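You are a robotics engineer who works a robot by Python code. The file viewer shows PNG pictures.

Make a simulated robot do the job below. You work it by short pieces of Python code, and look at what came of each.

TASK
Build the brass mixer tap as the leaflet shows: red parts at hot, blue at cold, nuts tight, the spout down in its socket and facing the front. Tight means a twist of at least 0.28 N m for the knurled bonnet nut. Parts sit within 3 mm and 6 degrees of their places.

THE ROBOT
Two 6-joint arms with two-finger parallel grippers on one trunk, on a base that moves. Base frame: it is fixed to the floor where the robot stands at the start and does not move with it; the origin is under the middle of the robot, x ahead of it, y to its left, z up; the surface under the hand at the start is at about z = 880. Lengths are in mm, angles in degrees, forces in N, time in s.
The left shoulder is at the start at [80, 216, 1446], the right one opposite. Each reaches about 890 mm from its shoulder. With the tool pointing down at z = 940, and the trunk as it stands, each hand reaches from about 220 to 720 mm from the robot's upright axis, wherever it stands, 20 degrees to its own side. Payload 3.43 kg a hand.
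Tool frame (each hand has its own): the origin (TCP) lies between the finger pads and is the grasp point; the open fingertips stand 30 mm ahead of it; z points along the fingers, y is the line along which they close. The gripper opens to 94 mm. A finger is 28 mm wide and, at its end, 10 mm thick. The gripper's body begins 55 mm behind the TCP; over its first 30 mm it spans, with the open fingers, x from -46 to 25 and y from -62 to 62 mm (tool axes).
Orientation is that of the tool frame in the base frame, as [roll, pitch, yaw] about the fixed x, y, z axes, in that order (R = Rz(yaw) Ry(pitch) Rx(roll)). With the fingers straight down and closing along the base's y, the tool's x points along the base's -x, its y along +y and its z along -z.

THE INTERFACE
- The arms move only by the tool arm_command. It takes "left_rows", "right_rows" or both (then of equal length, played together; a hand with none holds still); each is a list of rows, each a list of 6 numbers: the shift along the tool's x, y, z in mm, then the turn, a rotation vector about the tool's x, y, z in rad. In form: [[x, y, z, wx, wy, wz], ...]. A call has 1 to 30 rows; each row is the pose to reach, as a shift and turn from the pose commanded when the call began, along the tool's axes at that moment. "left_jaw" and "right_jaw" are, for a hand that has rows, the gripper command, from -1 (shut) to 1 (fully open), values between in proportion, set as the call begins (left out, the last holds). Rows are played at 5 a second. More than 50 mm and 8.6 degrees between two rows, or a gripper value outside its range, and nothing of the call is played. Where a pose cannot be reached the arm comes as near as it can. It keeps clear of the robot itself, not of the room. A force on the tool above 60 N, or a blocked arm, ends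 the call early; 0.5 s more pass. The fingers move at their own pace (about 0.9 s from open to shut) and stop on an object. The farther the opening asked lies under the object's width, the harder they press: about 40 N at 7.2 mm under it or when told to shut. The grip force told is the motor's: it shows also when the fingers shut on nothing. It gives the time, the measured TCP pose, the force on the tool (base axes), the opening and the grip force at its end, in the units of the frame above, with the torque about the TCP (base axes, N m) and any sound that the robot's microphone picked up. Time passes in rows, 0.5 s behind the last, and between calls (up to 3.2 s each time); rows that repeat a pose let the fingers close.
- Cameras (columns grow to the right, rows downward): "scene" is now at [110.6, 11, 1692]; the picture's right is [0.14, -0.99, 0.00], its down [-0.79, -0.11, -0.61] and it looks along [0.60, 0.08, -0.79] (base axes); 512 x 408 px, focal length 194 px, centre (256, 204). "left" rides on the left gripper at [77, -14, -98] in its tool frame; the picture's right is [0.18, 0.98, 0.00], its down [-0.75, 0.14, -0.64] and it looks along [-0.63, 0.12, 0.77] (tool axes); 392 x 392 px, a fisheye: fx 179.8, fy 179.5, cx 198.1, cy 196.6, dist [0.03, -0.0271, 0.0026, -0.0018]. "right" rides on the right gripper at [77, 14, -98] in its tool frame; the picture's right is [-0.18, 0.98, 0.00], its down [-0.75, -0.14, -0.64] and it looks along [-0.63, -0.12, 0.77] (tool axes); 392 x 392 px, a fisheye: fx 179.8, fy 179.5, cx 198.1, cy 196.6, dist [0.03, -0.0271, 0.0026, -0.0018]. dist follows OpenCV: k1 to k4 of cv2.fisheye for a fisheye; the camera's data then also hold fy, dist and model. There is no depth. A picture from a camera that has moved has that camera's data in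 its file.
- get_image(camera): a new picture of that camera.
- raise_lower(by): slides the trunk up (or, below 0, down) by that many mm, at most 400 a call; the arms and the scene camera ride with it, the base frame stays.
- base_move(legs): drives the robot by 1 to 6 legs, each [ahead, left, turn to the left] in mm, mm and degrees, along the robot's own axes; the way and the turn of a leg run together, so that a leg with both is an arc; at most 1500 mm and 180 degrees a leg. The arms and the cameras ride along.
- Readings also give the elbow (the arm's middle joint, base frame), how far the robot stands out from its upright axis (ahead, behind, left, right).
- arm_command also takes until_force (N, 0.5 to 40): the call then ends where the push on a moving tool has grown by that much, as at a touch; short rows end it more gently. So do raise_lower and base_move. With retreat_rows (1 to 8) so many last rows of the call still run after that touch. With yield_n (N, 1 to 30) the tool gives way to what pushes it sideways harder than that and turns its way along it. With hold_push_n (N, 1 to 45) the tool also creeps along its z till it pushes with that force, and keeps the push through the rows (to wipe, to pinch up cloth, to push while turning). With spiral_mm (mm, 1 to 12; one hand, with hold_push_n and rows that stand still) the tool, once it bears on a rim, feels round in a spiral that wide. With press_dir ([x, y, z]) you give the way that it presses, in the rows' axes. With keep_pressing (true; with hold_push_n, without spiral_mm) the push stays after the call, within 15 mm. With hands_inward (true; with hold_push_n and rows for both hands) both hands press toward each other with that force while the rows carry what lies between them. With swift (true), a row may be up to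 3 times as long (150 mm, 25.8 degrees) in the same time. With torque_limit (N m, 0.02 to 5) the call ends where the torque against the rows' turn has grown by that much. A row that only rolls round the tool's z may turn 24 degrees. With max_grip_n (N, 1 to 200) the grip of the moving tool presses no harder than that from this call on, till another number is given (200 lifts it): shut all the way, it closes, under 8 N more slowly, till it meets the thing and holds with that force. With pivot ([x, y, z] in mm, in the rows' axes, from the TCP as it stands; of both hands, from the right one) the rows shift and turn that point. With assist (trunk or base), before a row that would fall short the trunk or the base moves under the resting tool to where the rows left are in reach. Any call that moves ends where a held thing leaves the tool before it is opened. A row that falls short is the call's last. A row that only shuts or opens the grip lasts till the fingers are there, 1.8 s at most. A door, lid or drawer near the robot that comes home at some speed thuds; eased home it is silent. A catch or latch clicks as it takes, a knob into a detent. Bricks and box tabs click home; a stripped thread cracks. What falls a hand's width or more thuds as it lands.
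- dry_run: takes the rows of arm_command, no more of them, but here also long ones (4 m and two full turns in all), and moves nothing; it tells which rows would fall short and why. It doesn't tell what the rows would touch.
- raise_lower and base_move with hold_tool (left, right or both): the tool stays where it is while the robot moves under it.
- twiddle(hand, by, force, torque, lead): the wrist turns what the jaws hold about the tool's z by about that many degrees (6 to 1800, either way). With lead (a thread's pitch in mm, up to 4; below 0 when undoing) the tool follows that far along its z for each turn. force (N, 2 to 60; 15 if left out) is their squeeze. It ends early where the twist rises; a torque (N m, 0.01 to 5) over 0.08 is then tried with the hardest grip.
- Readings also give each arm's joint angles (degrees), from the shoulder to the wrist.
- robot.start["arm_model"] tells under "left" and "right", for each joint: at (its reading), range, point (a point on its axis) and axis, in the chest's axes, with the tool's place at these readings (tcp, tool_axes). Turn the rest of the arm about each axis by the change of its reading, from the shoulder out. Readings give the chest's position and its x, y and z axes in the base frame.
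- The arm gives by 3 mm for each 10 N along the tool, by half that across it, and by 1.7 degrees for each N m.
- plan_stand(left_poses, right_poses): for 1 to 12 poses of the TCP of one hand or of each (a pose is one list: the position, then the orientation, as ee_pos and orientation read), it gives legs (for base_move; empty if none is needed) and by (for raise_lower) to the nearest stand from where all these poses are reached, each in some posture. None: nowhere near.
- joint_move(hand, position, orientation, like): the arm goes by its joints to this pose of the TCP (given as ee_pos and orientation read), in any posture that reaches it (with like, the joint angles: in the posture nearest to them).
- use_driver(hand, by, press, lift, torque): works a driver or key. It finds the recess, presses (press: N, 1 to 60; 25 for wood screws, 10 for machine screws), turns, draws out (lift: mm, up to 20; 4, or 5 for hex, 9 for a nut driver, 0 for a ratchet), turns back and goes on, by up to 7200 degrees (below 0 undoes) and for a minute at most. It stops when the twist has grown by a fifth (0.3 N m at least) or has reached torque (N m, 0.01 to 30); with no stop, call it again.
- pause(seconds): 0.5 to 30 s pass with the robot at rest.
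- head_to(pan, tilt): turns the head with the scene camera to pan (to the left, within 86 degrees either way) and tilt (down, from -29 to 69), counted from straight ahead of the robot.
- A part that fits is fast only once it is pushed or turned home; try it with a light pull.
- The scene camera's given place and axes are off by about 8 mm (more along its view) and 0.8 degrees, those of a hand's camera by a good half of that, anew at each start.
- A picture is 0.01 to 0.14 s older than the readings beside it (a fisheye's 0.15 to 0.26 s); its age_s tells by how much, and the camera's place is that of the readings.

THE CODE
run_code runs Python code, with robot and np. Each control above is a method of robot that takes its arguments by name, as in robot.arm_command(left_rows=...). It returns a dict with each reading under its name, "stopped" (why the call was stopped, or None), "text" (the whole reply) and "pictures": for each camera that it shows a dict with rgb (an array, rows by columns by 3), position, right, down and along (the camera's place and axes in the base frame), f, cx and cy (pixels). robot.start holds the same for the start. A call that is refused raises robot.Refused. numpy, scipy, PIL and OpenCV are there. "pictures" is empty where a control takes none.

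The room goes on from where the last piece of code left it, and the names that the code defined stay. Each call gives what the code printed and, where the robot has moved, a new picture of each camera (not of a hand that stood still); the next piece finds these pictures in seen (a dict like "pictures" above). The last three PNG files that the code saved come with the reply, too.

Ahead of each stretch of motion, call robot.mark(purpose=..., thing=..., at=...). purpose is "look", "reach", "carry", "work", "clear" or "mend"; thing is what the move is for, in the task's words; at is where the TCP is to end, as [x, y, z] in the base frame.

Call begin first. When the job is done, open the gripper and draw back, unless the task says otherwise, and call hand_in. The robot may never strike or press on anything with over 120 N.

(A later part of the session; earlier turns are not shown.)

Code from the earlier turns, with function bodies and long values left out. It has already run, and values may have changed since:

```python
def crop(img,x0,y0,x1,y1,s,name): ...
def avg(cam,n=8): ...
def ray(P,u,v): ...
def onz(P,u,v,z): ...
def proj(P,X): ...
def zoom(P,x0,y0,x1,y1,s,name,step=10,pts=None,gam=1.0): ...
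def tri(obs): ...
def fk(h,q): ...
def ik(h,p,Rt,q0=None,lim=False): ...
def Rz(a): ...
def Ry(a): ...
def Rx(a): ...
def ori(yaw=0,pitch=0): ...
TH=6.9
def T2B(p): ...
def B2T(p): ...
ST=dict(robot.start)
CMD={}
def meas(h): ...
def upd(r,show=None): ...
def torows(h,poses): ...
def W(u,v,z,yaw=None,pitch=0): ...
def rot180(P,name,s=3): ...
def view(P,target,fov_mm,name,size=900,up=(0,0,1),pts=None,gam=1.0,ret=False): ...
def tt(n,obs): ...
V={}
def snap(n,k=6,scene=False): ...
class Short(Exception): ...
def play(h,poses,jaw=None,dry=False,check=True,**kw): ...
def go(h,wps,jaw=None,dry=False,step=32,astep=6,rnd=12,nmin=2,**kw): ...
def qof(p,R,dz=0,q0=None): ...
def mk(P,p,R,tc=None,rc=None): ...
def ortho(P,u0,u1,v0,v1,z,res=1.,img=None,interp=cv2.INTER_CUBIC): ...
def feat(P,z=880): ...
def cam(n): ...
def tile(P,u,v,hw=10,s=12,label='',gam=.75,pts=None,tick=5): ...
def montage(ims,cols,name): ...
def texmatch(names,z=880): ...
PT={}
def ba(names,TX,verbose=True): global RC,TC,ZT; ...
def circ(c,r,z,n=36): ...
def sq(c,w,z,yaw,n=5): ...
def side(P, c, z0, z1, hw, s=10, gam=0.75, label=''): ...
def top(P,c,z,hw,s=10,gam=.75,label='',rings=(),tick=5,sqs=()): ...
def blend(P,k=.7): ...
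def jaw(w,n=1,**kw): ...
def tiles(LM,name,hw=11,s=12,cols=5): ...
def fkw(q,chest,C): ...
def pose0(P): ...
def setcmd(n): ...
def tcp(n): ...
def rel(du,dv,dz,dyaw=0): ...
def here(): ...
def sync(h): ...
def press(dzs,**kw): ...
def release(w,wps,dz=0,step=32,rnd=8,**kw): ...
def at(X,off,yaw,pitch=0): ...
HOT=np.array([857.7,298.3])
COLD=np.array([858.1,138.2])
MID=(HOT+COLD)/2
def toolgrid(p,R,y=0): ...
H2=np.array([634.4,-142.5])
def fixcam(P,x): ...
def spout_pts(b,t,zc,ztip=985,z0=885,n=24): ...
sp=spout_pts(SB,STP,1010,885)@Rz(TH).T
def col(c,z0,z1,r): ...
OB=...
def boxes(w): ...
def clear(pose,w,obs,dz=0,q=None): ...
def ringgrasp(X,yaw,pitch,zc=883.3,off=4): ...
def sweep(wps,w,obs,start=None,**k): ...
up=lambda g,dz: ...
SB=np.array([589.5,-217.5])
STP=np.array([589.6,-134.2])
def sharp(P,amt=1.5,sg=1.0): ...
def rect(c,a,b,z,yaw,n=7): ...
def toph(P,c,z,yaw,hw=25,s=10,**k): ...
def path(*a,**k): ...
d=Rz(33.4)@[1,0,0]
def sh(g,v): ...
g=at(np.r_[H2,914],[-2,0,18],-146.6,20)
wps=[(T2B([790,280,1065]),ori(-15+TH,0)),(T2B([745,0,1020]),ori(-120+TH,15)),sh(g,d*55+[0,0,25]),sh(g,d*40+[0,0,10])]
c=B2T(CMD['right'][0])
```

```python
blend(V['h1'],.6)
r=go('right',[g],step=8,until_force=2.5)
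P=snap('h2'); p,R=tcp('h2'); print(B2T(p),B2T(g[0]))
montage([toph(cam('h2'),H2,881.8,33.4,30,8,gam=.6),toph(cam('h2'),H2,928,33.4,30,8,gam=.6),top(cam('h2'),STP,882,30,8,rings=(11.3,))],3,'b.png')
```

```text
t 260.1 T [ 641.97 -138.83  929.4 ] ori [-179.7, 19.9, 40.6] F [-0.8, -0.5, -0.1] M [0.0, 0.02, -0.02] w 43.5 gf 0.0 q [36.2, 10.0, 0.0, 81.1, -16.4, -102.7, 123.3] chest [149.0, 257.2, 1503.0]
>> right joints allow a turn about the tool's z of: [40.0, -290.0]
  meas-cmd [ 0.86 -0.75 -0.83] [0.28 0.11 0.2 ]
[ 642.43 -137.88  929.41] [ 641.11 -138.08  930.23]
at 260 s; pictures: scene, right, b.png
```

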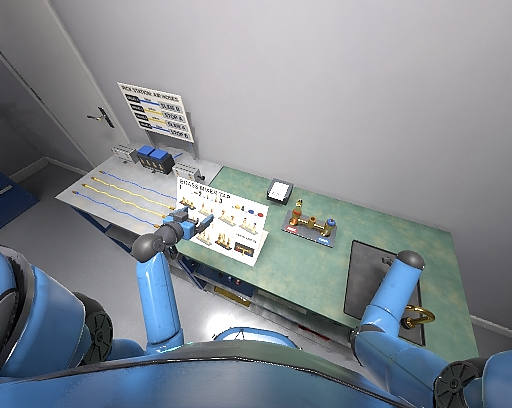

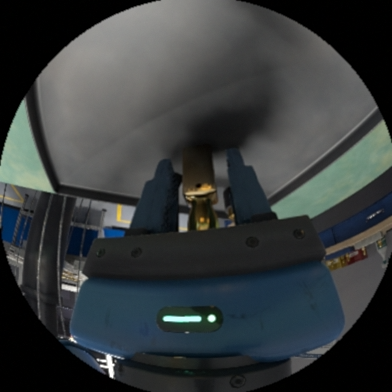

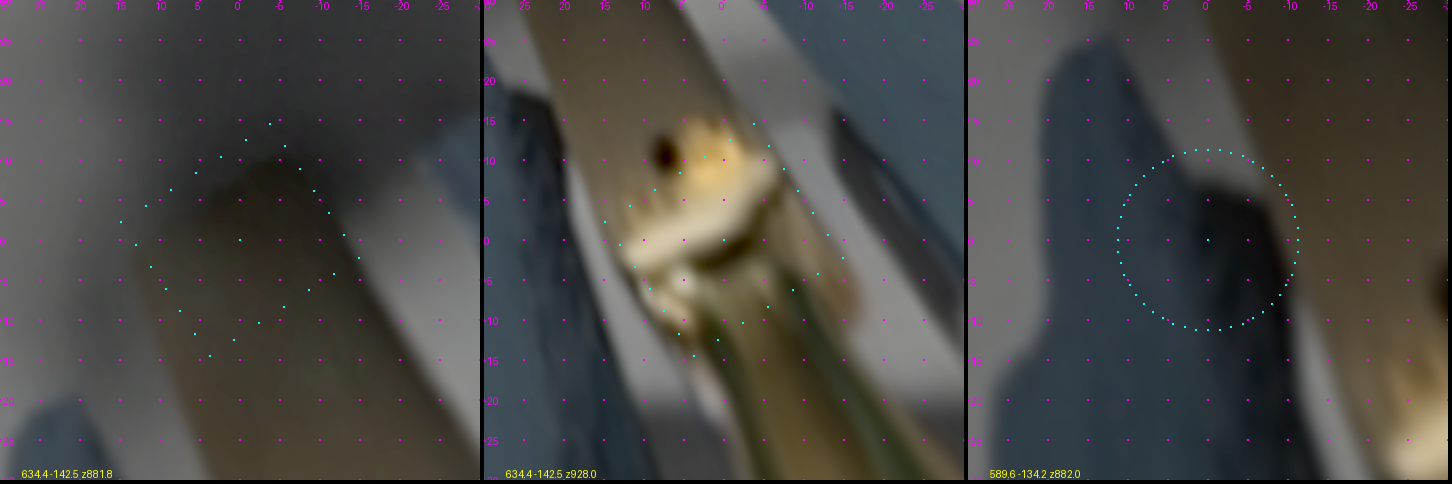

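```python
jaw(0)
assert 20<ST['right_grip_width']<31
P=snap('h3'); p,R=tcp('h3'); print(B2T(p)); setcmd('h3')
OFF=R.T@(T2B(np.r_[H2-1.5*d[:2],882.5])-p); print(OFF); OFF[1]=0
RH=R.T@Rz(TH-146.6)   # handle axes in tool
im0=[toph(cam('h3'),B2T(p+R@OFF),882.5,33.4,30,7,gam=.6)]
Rt=Rz(TH+.2)@RH.T; tg=(T2B(np.r_[COLD,1019])-Rt@OFF,Rt)
robot.mark(purpose='carry',thing='second handle',at=(tg[0]-[0,0,26]).tolist())
c=CMD['right']
wps=[sh(c,d*3+[0,0,10]),sh(c,d*55+[0,0,40]),(T2B([760,-20,1030]),ori(-95+TH,20)),sh(tg,[-10,-15,12]),tg]
assert sweep(wps,29,['spout','tap'],rnd=4)>=8
go('right',wps,rnd=4,astep=6.3)
P=snap('h4'); p,R=tcp('h4'); b=B2T(p+R@OFF); print(B2T(p),b)
montage(im0+[top(cam('h4'),MID,968.3,30,7,rings=(9.5,17)),top(cam('h4'),COLD,1013,30,7,sqs=[(5,0)]),toph(cam('h4'),b,b[2],.2,30,7),toph(cam('h4'),b,b[2]+47,.2,30,7),top(cam('h4'),COLD,992.5,30,7,rings=(7,16),sqs=[(7.5,0)])],3,'b.png')
side(cam('h4'),HOT,940,1090,30,6).save('a.png')
```

```text
t 261.4 T [ 642.09 -138.64  929.  ] ori [179.9, 20.0, 40.4] F [0.6, 0.0, -0.3] M [0.02, -0.01, -0.01] w 28.9 gf 40.0 q [36.0, 9.8, 0.0, 81.3, -16.7, -102.4, 123.5] chest [149.3, 257.1, 1503.0]
>> right joints allow a turn about the tool's z of: [40.0, -290.0]
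[ 642.38 -137.65  929.25]
tcp [ 642.38 -137.65  929.25]
[ 5.83 -0.47 47.63]
{'spout': ((13, 1), array([ 643., -137.,  932.])), 'tap': ((25, 5), array([ 847.,  138., 1066.]))}
t 267.7 T [ 847.38  137.7  1066.5 ] ori [179.9, 20.0, -173.1] F [0.1, 0.4, -2.7] M [0.0, 0.05, 0.0] w 28.9 gf 40.0 q [4.5, 20.8, 0.0, 90.6, -3.5, -91.6, 9.8] chest [149.6, 257.4, 1503.0]
>> right joints allow a turn about the tool's z of: [160.0, -180.0]
  meas-cmd [ 0.11 -0.34  0.75] [-0.04  0.03 -0.3 ]
[ 847.65  137.9  1066.51] [ 858.5   138.01 1019.77]
at 268 s; pictures: scene, right, b.png, a.png
```

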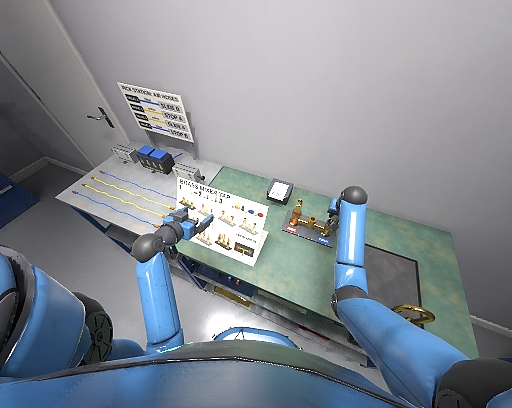

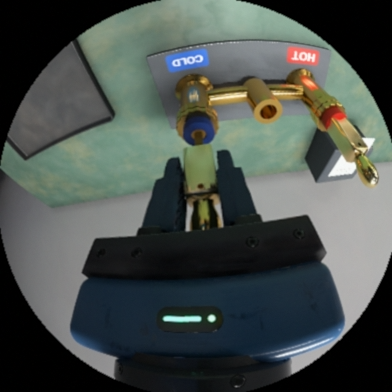

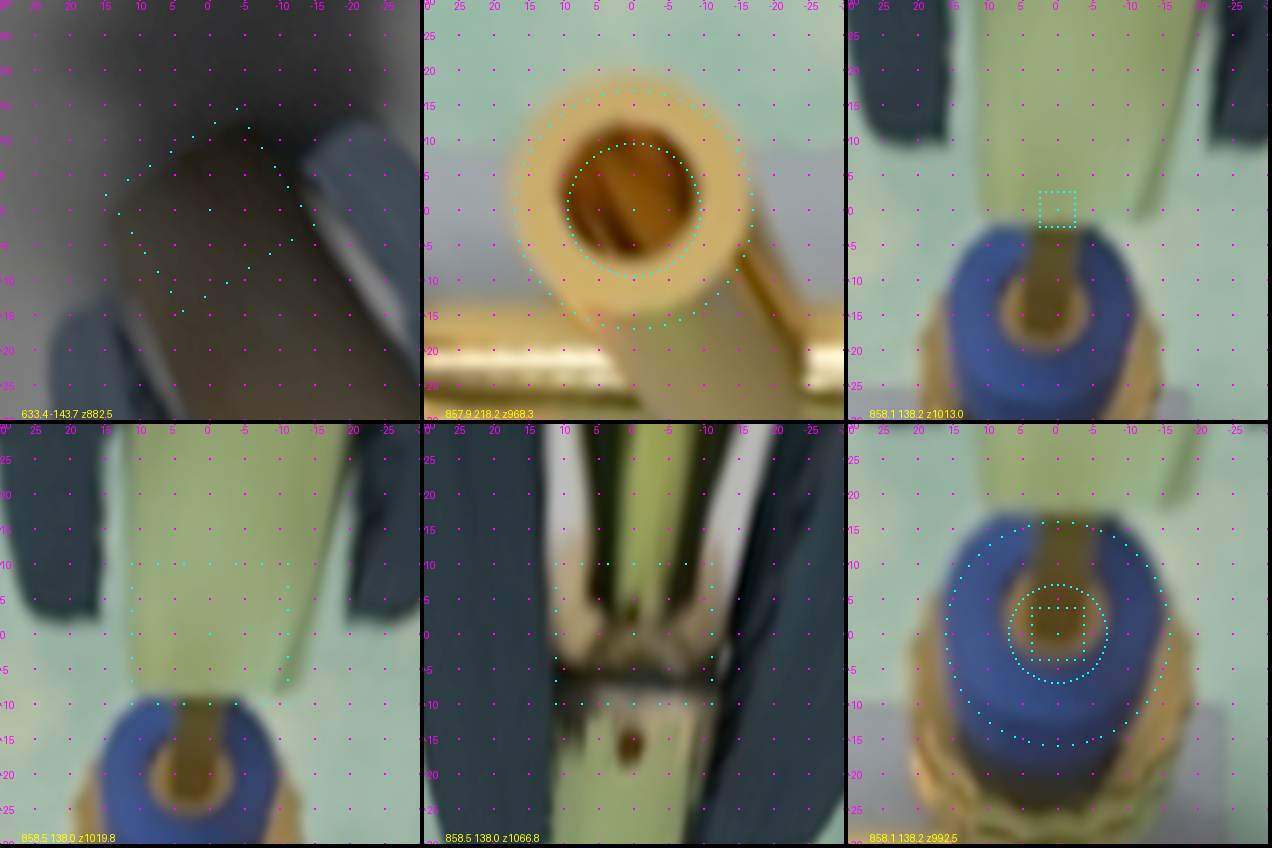

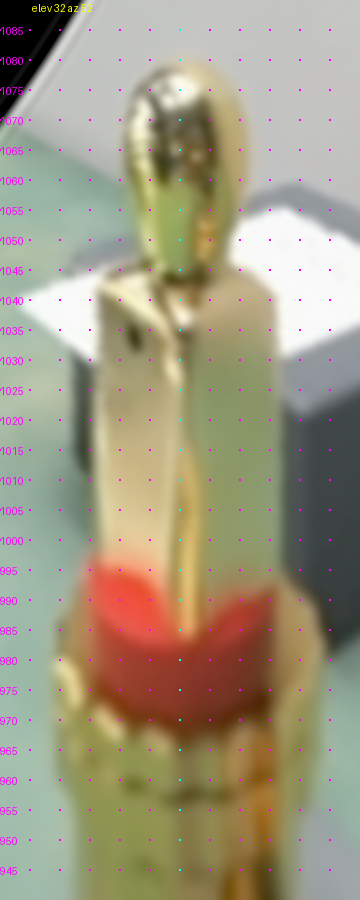

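```python
r=go('right',[rel(.6,0,-3),rel(.6,0,-31)],step=4.5,rnd=.5,until_force=6)
P=snap('h5'); p,R=tcp('h5'); b=B2T(p+R@OFF); print(B2T(p),b)
montage([top(cam('h5'),MID,968.3,30,7,rings=(9.5,17)),toph(cam('h5'),b,b[2],.2,30,7),top(cam('h5'),COLD,992.5,30,7,rings=(7,16),sqs=[(7.5,0)])],3,'b.png')
```

```text
STOPPED: stopped in row 9 (right hand): the force on the tool changed by as much as was asked; the commanded pose now lies on the row's line, as far along as the tool got
t 270.1 T [ 847.91  137.93 1038.3 ] ori [179.4, 20.2, -173.1] F [-0.4, 1.9, -2.0] M [0.03, 0.05, 0.01] w 28.9 gf 40.1 q [4.6, 19.9, 0.0, 87.0, -3.0, -86.8, 10.0] chest [149.3, 257.6, 1503.0]
>> right joints allow a turn about the tool's z of: [160.0, -180.0]
>> stopped in row 9 (right hand): the force on the tool changed by as much as was asked; the commanded pose now lies on the row's line, as far along as the tool got
  meas-cmd [ 0.05 -0.1   3.55] [ 0.45 -0.11 -0.13]
[ 848.13  138.29 1039.55] [859.17 138.79 992.85]
at 270 s; pictures: scene, right, b.png
```

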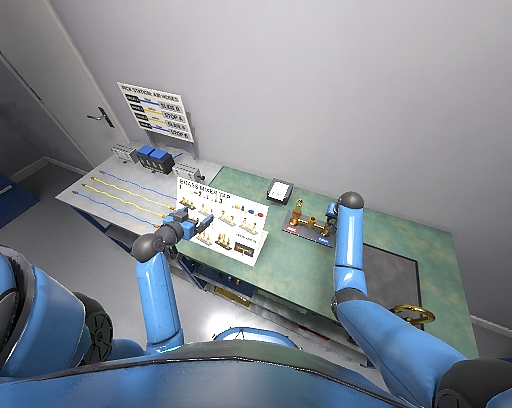

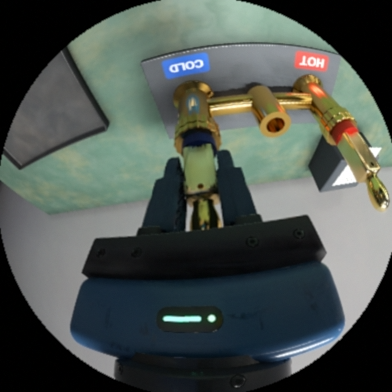

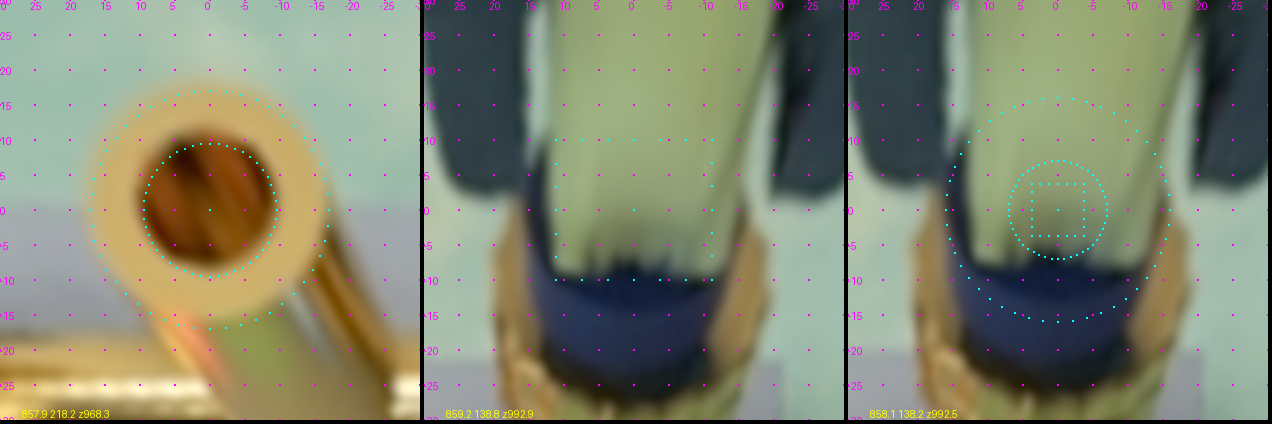

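```python
robot.mark(purpose='work',thing='second handle',at=CMD['right'][0].tolist())
r=press([-3,-6,-8,-8,-8]); P=snap('h6')
montage([side(cam(n),SB,870,1010,22,6,label=n) for n in ('r0','e1','f1','e4')]+[side(cam('g1'),STP,930,1070,22,6,label='g1')],5,'a.png')
OB['tap']=np.array(sum([col(c,900,990,22)+col(c,990,1028,15)+col(c,1028,1068,10) for c in (HOT,COLD)],[]))
for pitch in (10,15,20):
    g=W(SB[0],SB[1]+10,1032,-90,pitch); q,ok=qof(*g,q0=[45,10,0,100,-10,-105,60]); q2,ok2=qof(*up(g,35),q0=q)
    print(pitch,q.round(),q2.round(),clear(g,36,['spout'],0,q), qof(*W(MID[0]-10,MID[1],1130,0,pitch))[0].round())
```

```text
t 271.1 T [ 847.91  137.93 1038.2 ] ori [179.5, 20.5, -173.1] F [-1.4, 2.2, 11.2] M [0.07, -0.06, 0.02] w 28.9 gf 40.2 q [4.7, 20.0, 0.0, 86.5, -3.0, -86.3, 9.9] chest [145.1, 258.6, 1503.7]
>> right joints allow a turn about the tool's z of: [160.0, -180.0]
  here [ 847.35  138.79 1039.27]
10 [  54.    2.    0.  111.   -8. -107.   49.] [  54.    4.    0.  115.   -9. -113.   48.] {'spout': (9, 9)} [  -3.   33.    0.   83.   -3. -107.   17.]
15 [  51.    1.    0.  112.  -12. -103.   50.] [  51.    2.    0.  116.  -13. -109.   48.] {'spout': (9, 9)} [  -4.   31.    0.   87.   -5. -104.   17.]
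20 [  49.   -1.    0.  113.  -17. -100.   51.] [  49.    1.    0.  117.  -17. -106.   50.] {'spout': (9, 9)} [  -5.   28.    0.   91.   -7. -100.   17.]
at 271 s; pictures: scene, a.png
```

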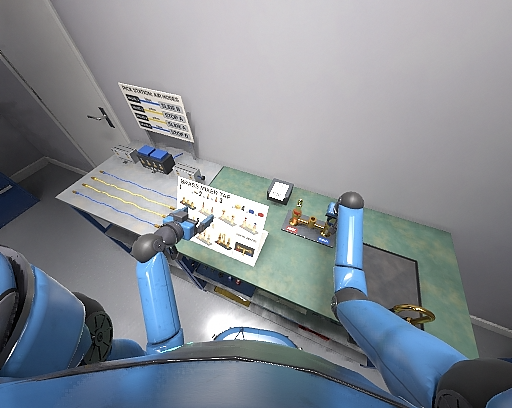

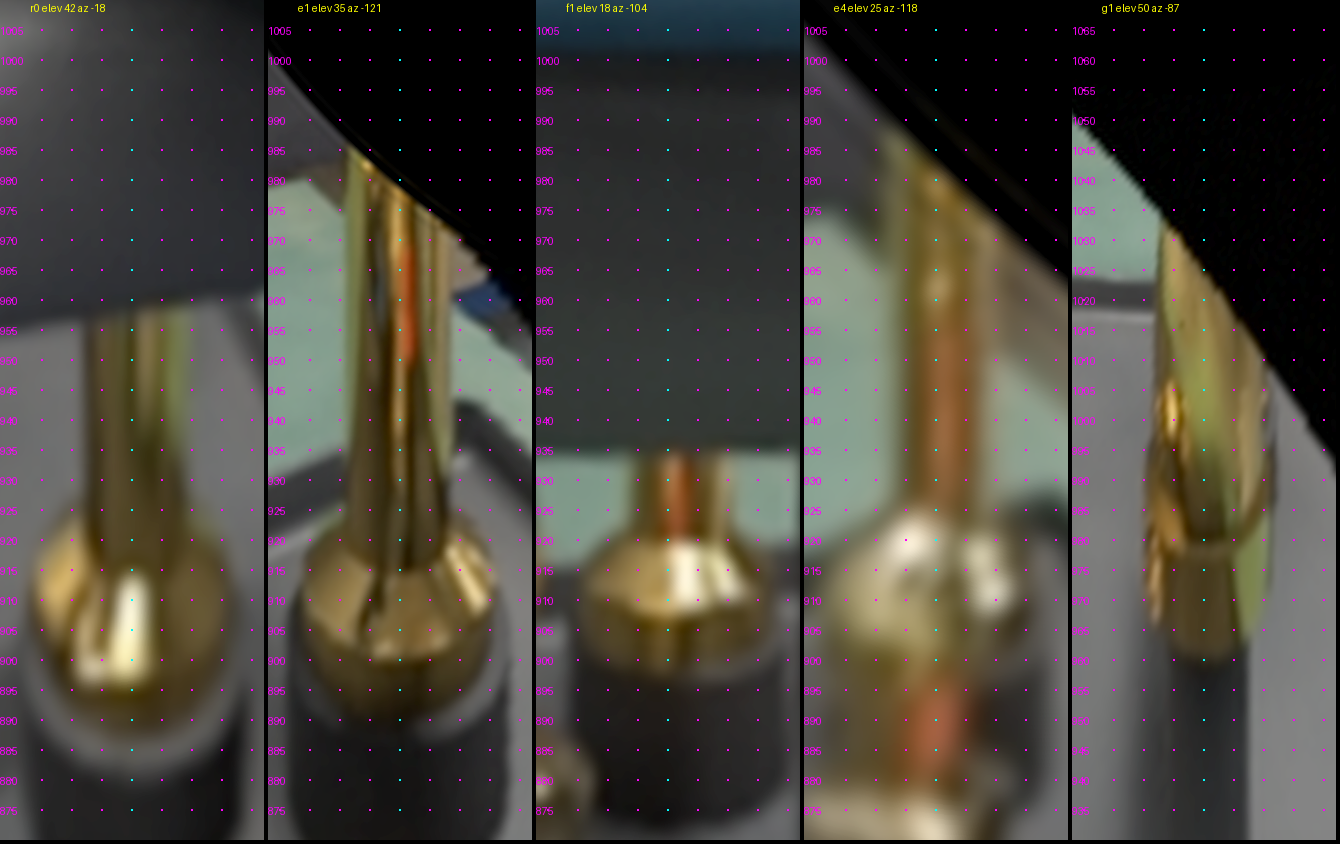

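```python
SB=np.array([589.4,-217.8])
g=W(SB[0],SB[1]+10,1032,-90,16)
wps=[(T2B([760,60,1070]),ori(-15+TH,20)),sh(g,[40,-15,56]),sh(g,[0,-20,52]),sh(g,[0,-14,38])]
st=W(806,138.3,1058,0,20)
assert sweep(wps,44,['spout','tap'],start=st,rnd=6)>=10
robot.mark(purpose='clear',thing='second handle',at=st[0].tolist())
release(44,[W(840,138.3,1047),st],dz=7.8,step=20,rnd=4)
P=snap('h7')
robot.mark(purpose='reach',thing='spout',at=g[0].tolist())
go('right',wps,rnd=6)
P=snap('i1',scene=True); print(B2T(tcp('i1')[0]))
sp=spout_pts(SB,STP,1013,885)@Rz(TH).T
zoom(cam('i1'),110,10,300,240,4,'a.png',20,sp,gam=.7)
montage([toph(cam('h7'),COLD,994,.2,30,8),toph(cam('h7'),COLD,1040,.2,30,8),toph(cam('g8'),HOT,994,.2,30,8),toph(cam('g8'),HOT,1040,.2,30,8),top(cam('i1'),SB,902,30,8,rings=(18,)),top(cam('i1'),STP,883,30,8,rings=(11.3,))],3,'b.png')
```

```text
{'spout': ((8, 5), array([ 637., -206., 1087.])), 'tap': ((21, 8), array([ 805.,  137., 1058.]))}
Traceback (most recent call last):
  File "code82", line 6, in <module>
    assert sweep(wps,44,['spout','tap'],start=st,rnd=6)>=10
           ^^^^^^^^^^^^^^^^^^^^^^^^^^^^^^^^^^^^^^^^^^^^^^^^
AssertionError
at 271 s; pictures: none, as the robot has not moved
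```

```python
wps=[(T2B([760,60,1070]),ori(-15+TH,20)),sh(g,[55,-15,64]),sh(g,[0,-20,60]),sh(g,[0,-14,38])]
assert sweep(wps,44,['spout','tap'],start=st,rnd=6)>=10
robot.mark(purpose='clear',thing='second handle',at=st[0].tolist())
release(44,[W(840,138.3,1047),st],dz=7.8,step=20,rnd=4)
P=snap('h7')
robot.mark(purpose='reach',thing='spout',at=g[0].tolist())
go('right',wps,rnd=6)
P=snap('i1',scene=True); print(B2T(tcp('i1')[0]))
sp=spout_pts(SB,STP,1013,885)@Rz(TH).T
zoom(cam('i1'),110,10,300,240,4,'a.png',20,sp,gam=.7)
montage([toph(cam('h7'),COLD,994,.2,30,8),toph(cam('h7'),COLD,1040,.2,30,8),toph(cam('g8'),HOT,994,.2,30,8),toph(cam('g8'),HOT,1040,.2,30,8),top(cam('i1'),SB,902,30,8,rings=(18,)),top(cam('i1'),STP,883,30,8,rings=(11.3,))],3,'b.png')
```

```text
{'spout': ((14, 8), array([ 589., -222., 1072.])), 'tap': ((21, 8), array([ 805.,  137., 1058.]))}
t 273.0 T [ 805.61  136.3  1058.1 ] ori [-179.6, 19.8, -172.7] F [0.2, -0.3, 0.1] M [0.0, -0.02, -0.01] w 43.7 gf 0.2 q [3.3, 14.4, 0.0, 98.5, -4.2, -93.5, 10.4] chest [148.5, 256.7, 1503.1]
>> right joints allow a turn about the tool's z of: [160.0, -180.0]
  meas-cmd [-0.39 -2.    0.1 ] [-0.4   0.15  0.26]
t 277.5 T [ 588.98 -223.78 1073.2 ] ori [-179.7, 16.2, 97.5] F [0.6, -0.3, -1.1] M [0.03, 0.01, 0.01] w 43.7 gf 0.0 q [52.9, 3.5, 0.0, 116.4, -13.6, -109.4, 46.0] chest [148.0, 256.6, 1503.1]
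>> right joints allow a turn about the tool's z of: [120.0, -210.0]
  meas-cmd [-0.42 -1.98  3.2 ] [-0.23  0.26  0.52]
[ 589.22 -223.71 1073.53]
at 278 s; pictures: scene, right, a.png, b.png
```

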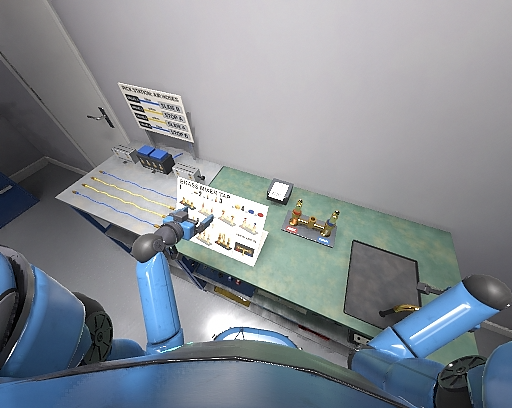

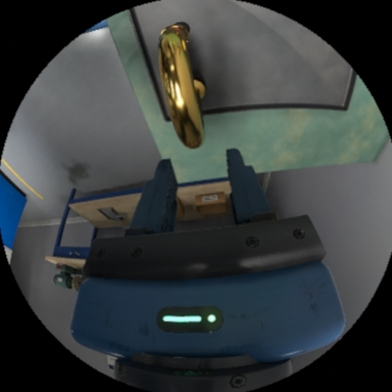

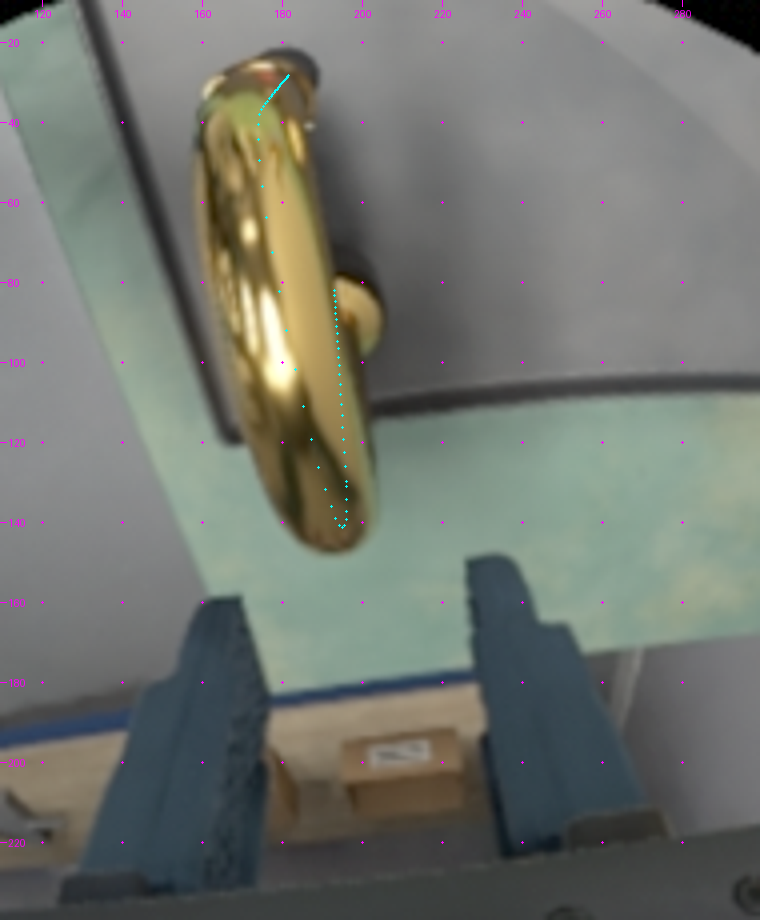

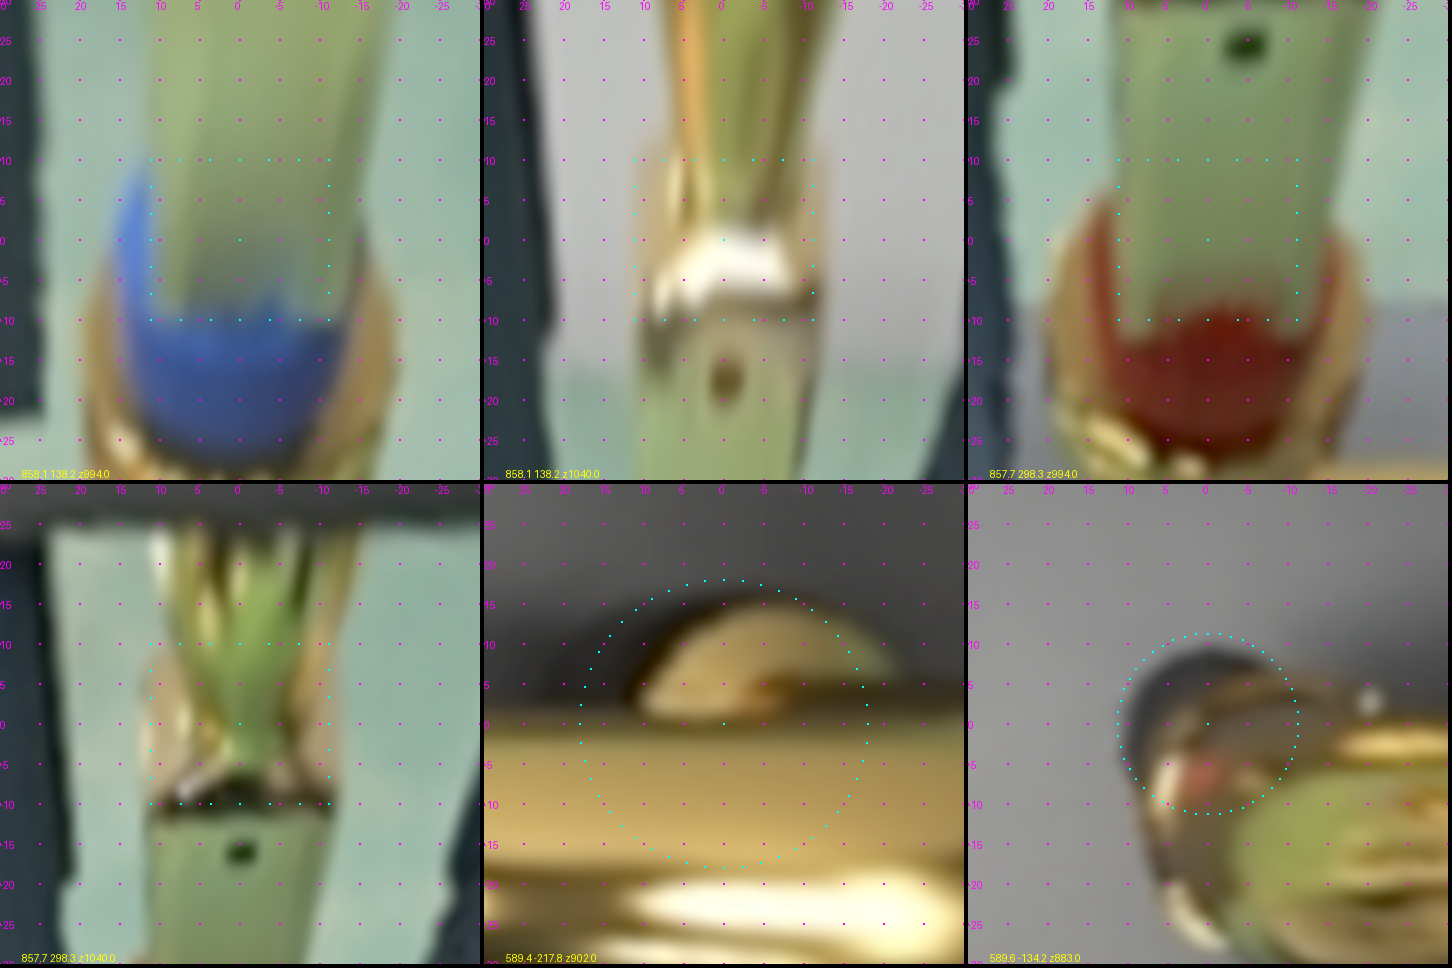

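```python
setcmd('i1')
g=W(587.9,SB[1]+10,1032,-90,16)
r=go('right',[g],jaw=36,step=9,until_force=3)
P=snap('i2'); p,R=tcp('i2'); print(B2T(p))
def sil(P,C,r):
    o=P['position']; T=np.gradient(C,axis=0); n=np.cross(T,C-o); n/=np.linalg.norm(n,axis=1,keepdims=True); return list(C+r*n)+list(C-r*n)
C=spout_pts([587.9,-217.8],[588,-134.2],1013,985,920,40)@Rz(TH).T
zoom(cam('i2'),120,10,290,240,4,'a.png',20,sil(cam('i2'),C,8.5),gam=.7)
montage([top(cam('i2'),[587.9,-217.8],z,30,8,rings=(r_,)) for z,r_ in ((883,18.3),(902,18.3),(911,16.5))],3,'b.png')
```

```text
tcp [ 589.22 -223.71 1073.53]
t 280.0 T [ 588.82 -208.45 1031.9 ] ori [-180.0, 16.0, 96.6] F [0.1, 0.7, -0.5] M [-0.01, -0.01, -0.02] w 35.7 gf 0.1 q [51.2, -0.3, 0.0, 113.0, -13.2, -102.8, 50.0] chest [148.3, 256.5, 1503.1]
>> right joints allow a turn about the tool's z of: [120.0, -220.0]
  meas-cmd [ 0.92 -0.65 -0.1 ] [-0.   0.  -0.3]
[ 588.01 -208.04 1032.62]
at 280 s; pictures: scene, right, a.png, b.png
```

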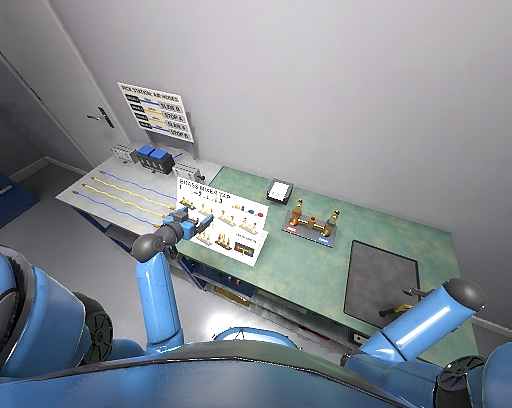

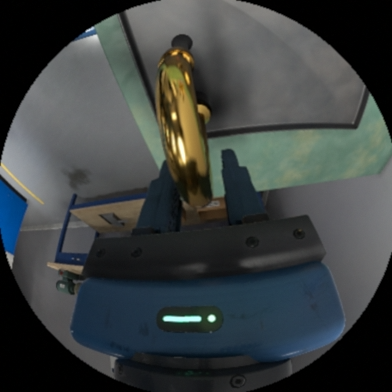

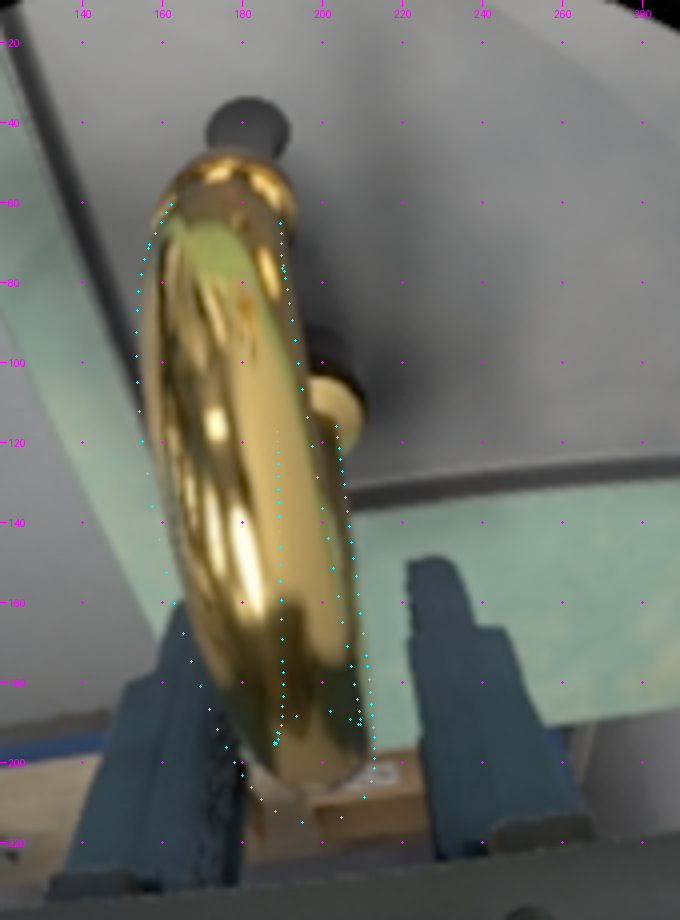

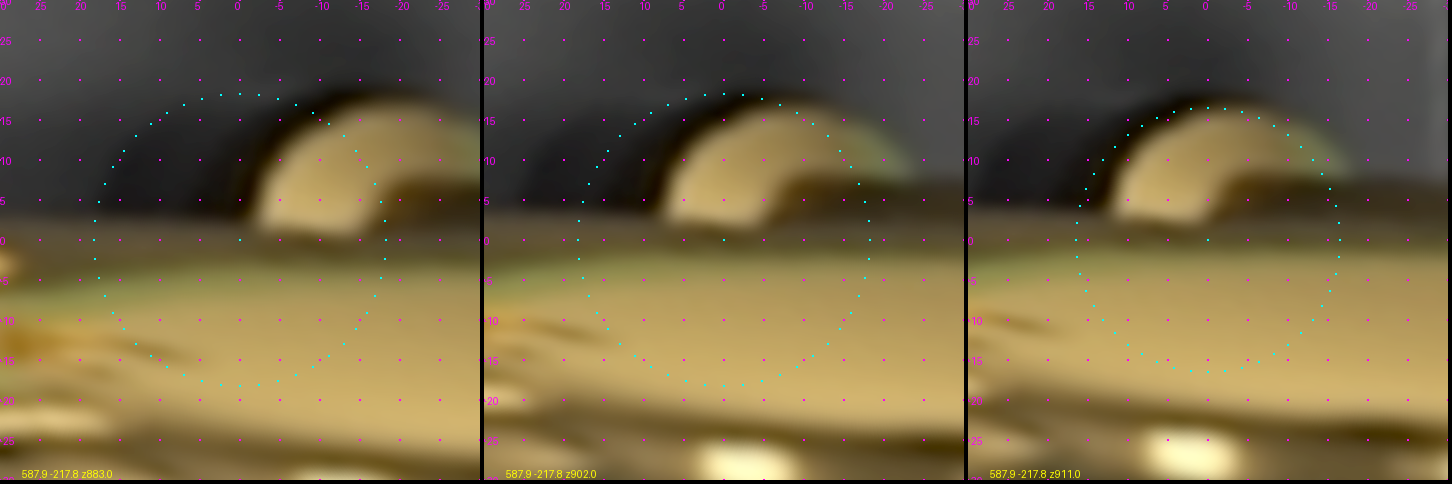

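```python
jaw(0)
P=snap('i3',10); p,R=tcp('i3'); print(B2T(p))
montage([top(cam('i3'),[587.9,-217.8],z,30,8,rings=(r_,),gam=.5) for z,r_ in ((883,18.3),(902,18.3),(912,16.3))]+[top(cam('i3'),[588,-134.2],883,30,8,rings=(11.3,)),top(cam('i2'),[588,-134.2],883,30,8,rings=(11.3,))],3,'b.png')
```

```text
t 280.8 T [ 589.03 -208.37 1031.5 ] ori [-180.0, 16.0, 96.6] F [-1.2, -0.5, -0.4] M [0.0, -0.02, -0.02] w 21.5 gf 39.9 q [51.2, -0.3, 0.0, 112.9, -13.2, -102.7, 50.0] chest [148.2, 256.6, 1503.1]
>> right joints allow a turn about the tool's z of: [120.0, -220.0]
[ 588.11 -208.02 1032.21]
at 281 s; pictures: scene, right, b.png
```

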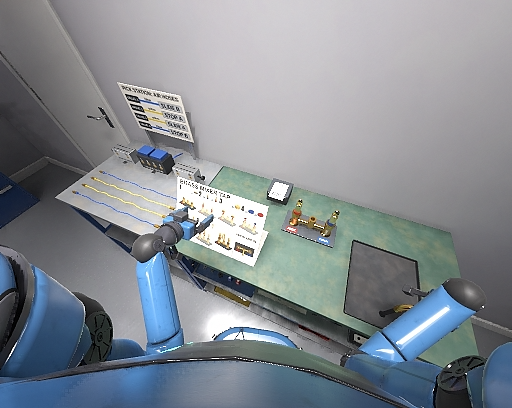

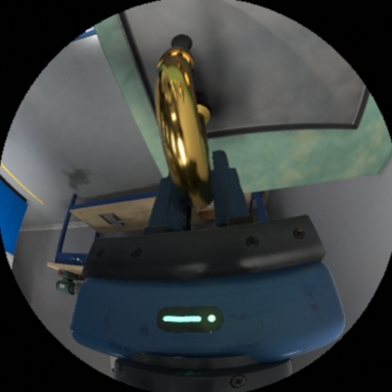

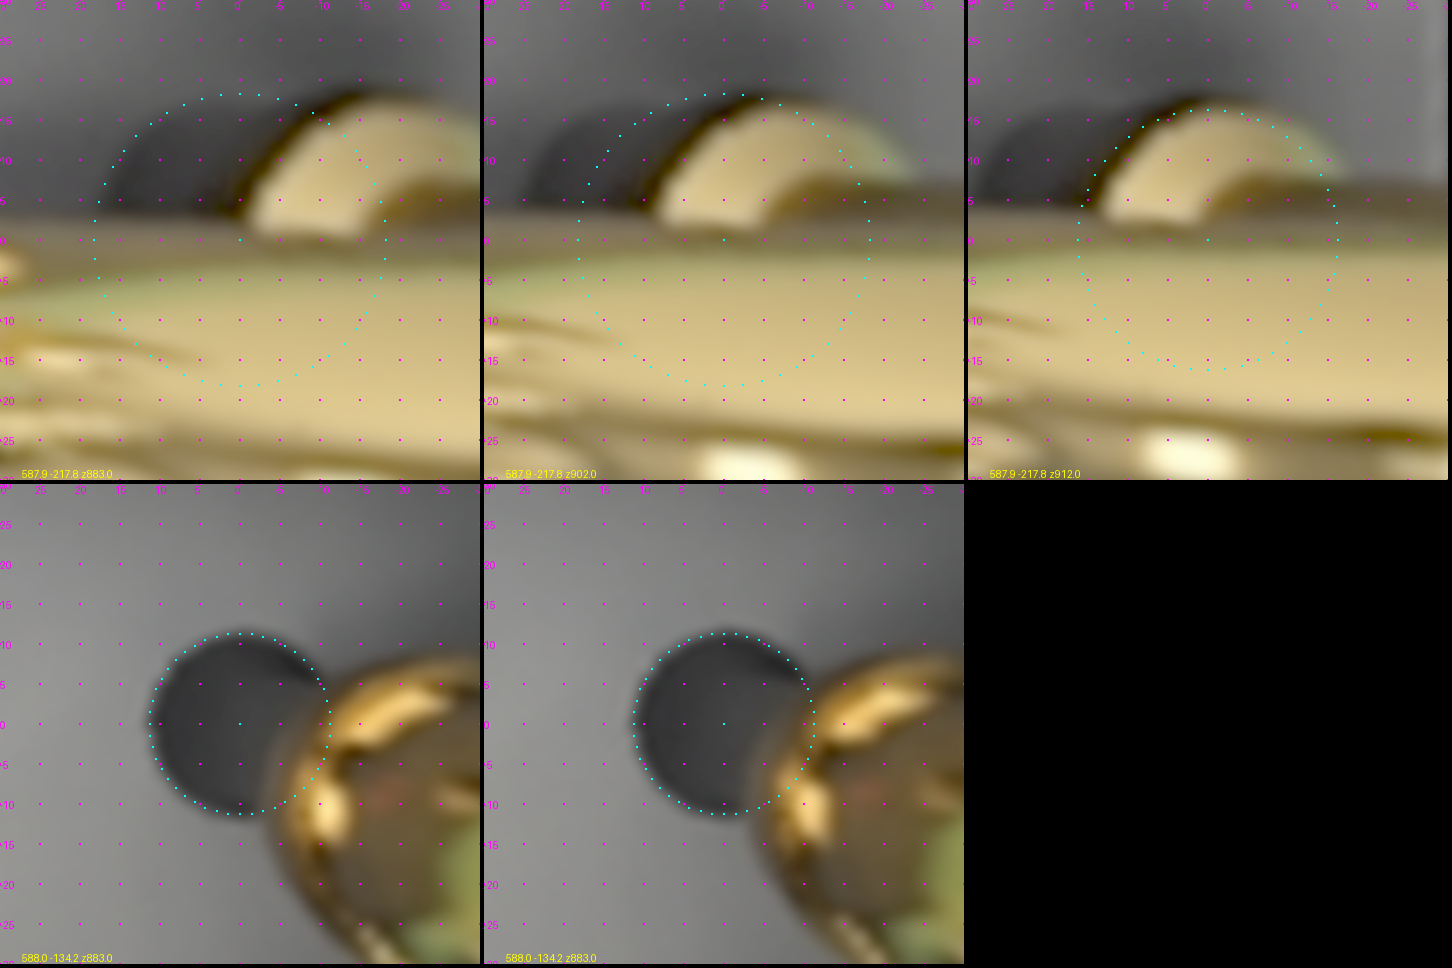

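```python
setcmd('i3'); p,R=tcp('i3'); OFF=R.T@(T2B([588.2,-218.7,902])-p); RS=R.T@Rz(TH-90.1); print(OFF)
Rt=Rz(TH+.2)@RS.T; tg=(T2B(np.r_[MID,997])-Rt@OFF,Rt); print(B2T(tg[0]))
robot.mark(purpose='carry',thing='spout',at=(tg[0]-[0,0,28]).tolist())
wps=[up(CMD['right'],42),W(720,10,1110,-30,16),sh(tg,[-55,-4,10]),sh(tg,[-3,0,8]),tg]
go('right',wps,rnd=5,step=28)
P=snap('i4',10,scene=True); p,R=tcp('i4'); b=B2T(p+R@OFF); print(B2T(p),b)
montage([top(cam('i4'),b,b[2]+10,30,8,rings=(16.3,),gam=.7),top(cam('i4'),MID,969.5,30,8,rings=(9.5,17)),top(cam('i4'),PT['pc'],891,30,8),toph(cam('i4'),COLD,993.5,.2,30,8,rings=(16,)),toph(cam('i4'),HOT,993.5,.2,30,8,rings=(16,)),top(cam('i4'),PT['ph'],891,30,8)],3,'b.png')
montage([tile(V[n],190,115,75,4,n,tick=20) for n in ('i3','i4')],2,'a.png')
```

```text
tcp [ 588.11 -208.02 1032.21]
[ 25.62   0.1  128.11]
[ 847.22  218.1  1127.21]
t 285.7 T [ 847.05  218.22 1123.9 ] ori [-179.6, 16.0, -173.1] F [-0.1, -0.4, -3.3] M [0.0, -0.07, 0.02] w 21.5 gf 40.5 q [-4.4, 29.5, 0.0, 88.7, -5.6, -103.1, 17.4] chest [148.6, 256.7, 1503.1]
>> right joints allow a turn about the tool's z of: [150.0, -190.0]
  meas-cmd [-0.17  0.12 -3.31] [-0.4  -0.05 -0.15]
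[ 847.01  218.54 1125.87] [857.54 217.93 995.65]
at 286 s; pictures: scene, right, b.png, a.png
```

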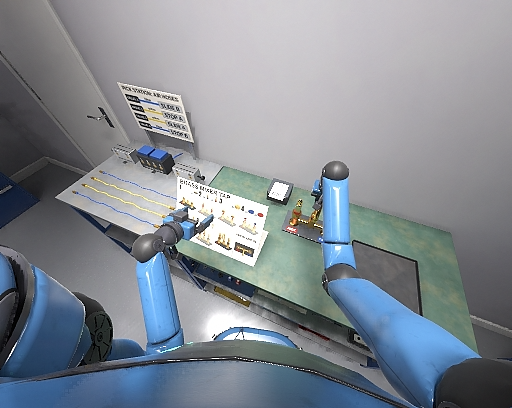

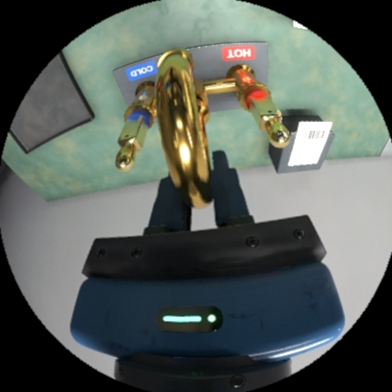

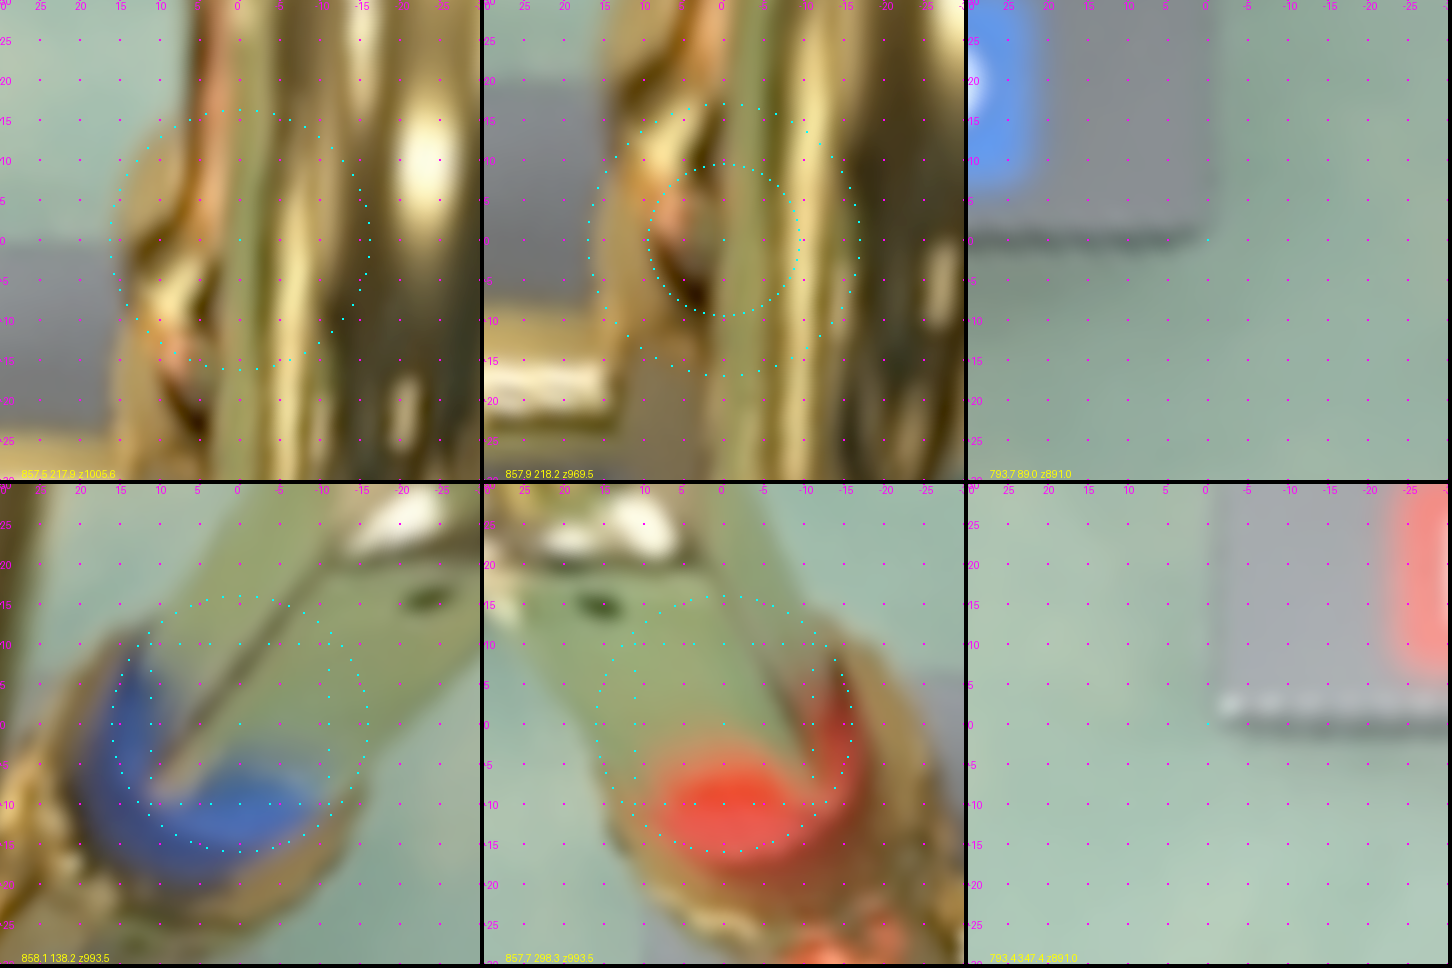

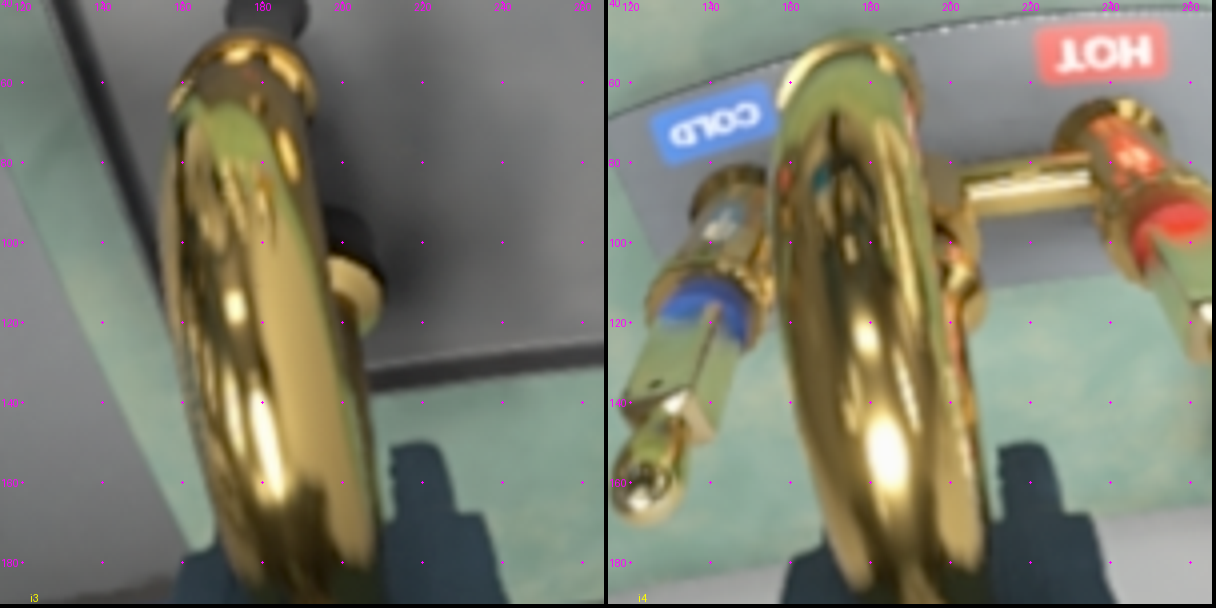

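```python
p,R=tcp('i4'); b=B2T(p+R@OFF); Q3=mk(V['i3'],p,R)
pts=circ(b,16.3,b[2]+10)+circ(b,16.3,b[2])
montage([tile(Q3,200,108,20,16,'i3',pts=pts),tile(sharp(cam('i4'),1,1),200,108,20,16,'i4',pts=pts+circ(b,8.5,b[2]-18,24)),tile(Q3,176,62,20,16,'i3'),tile(cam('i4'),176,62,20,16,'i4')],2,'a.png')
```

```text
at 286 s; pictures: a.png
```

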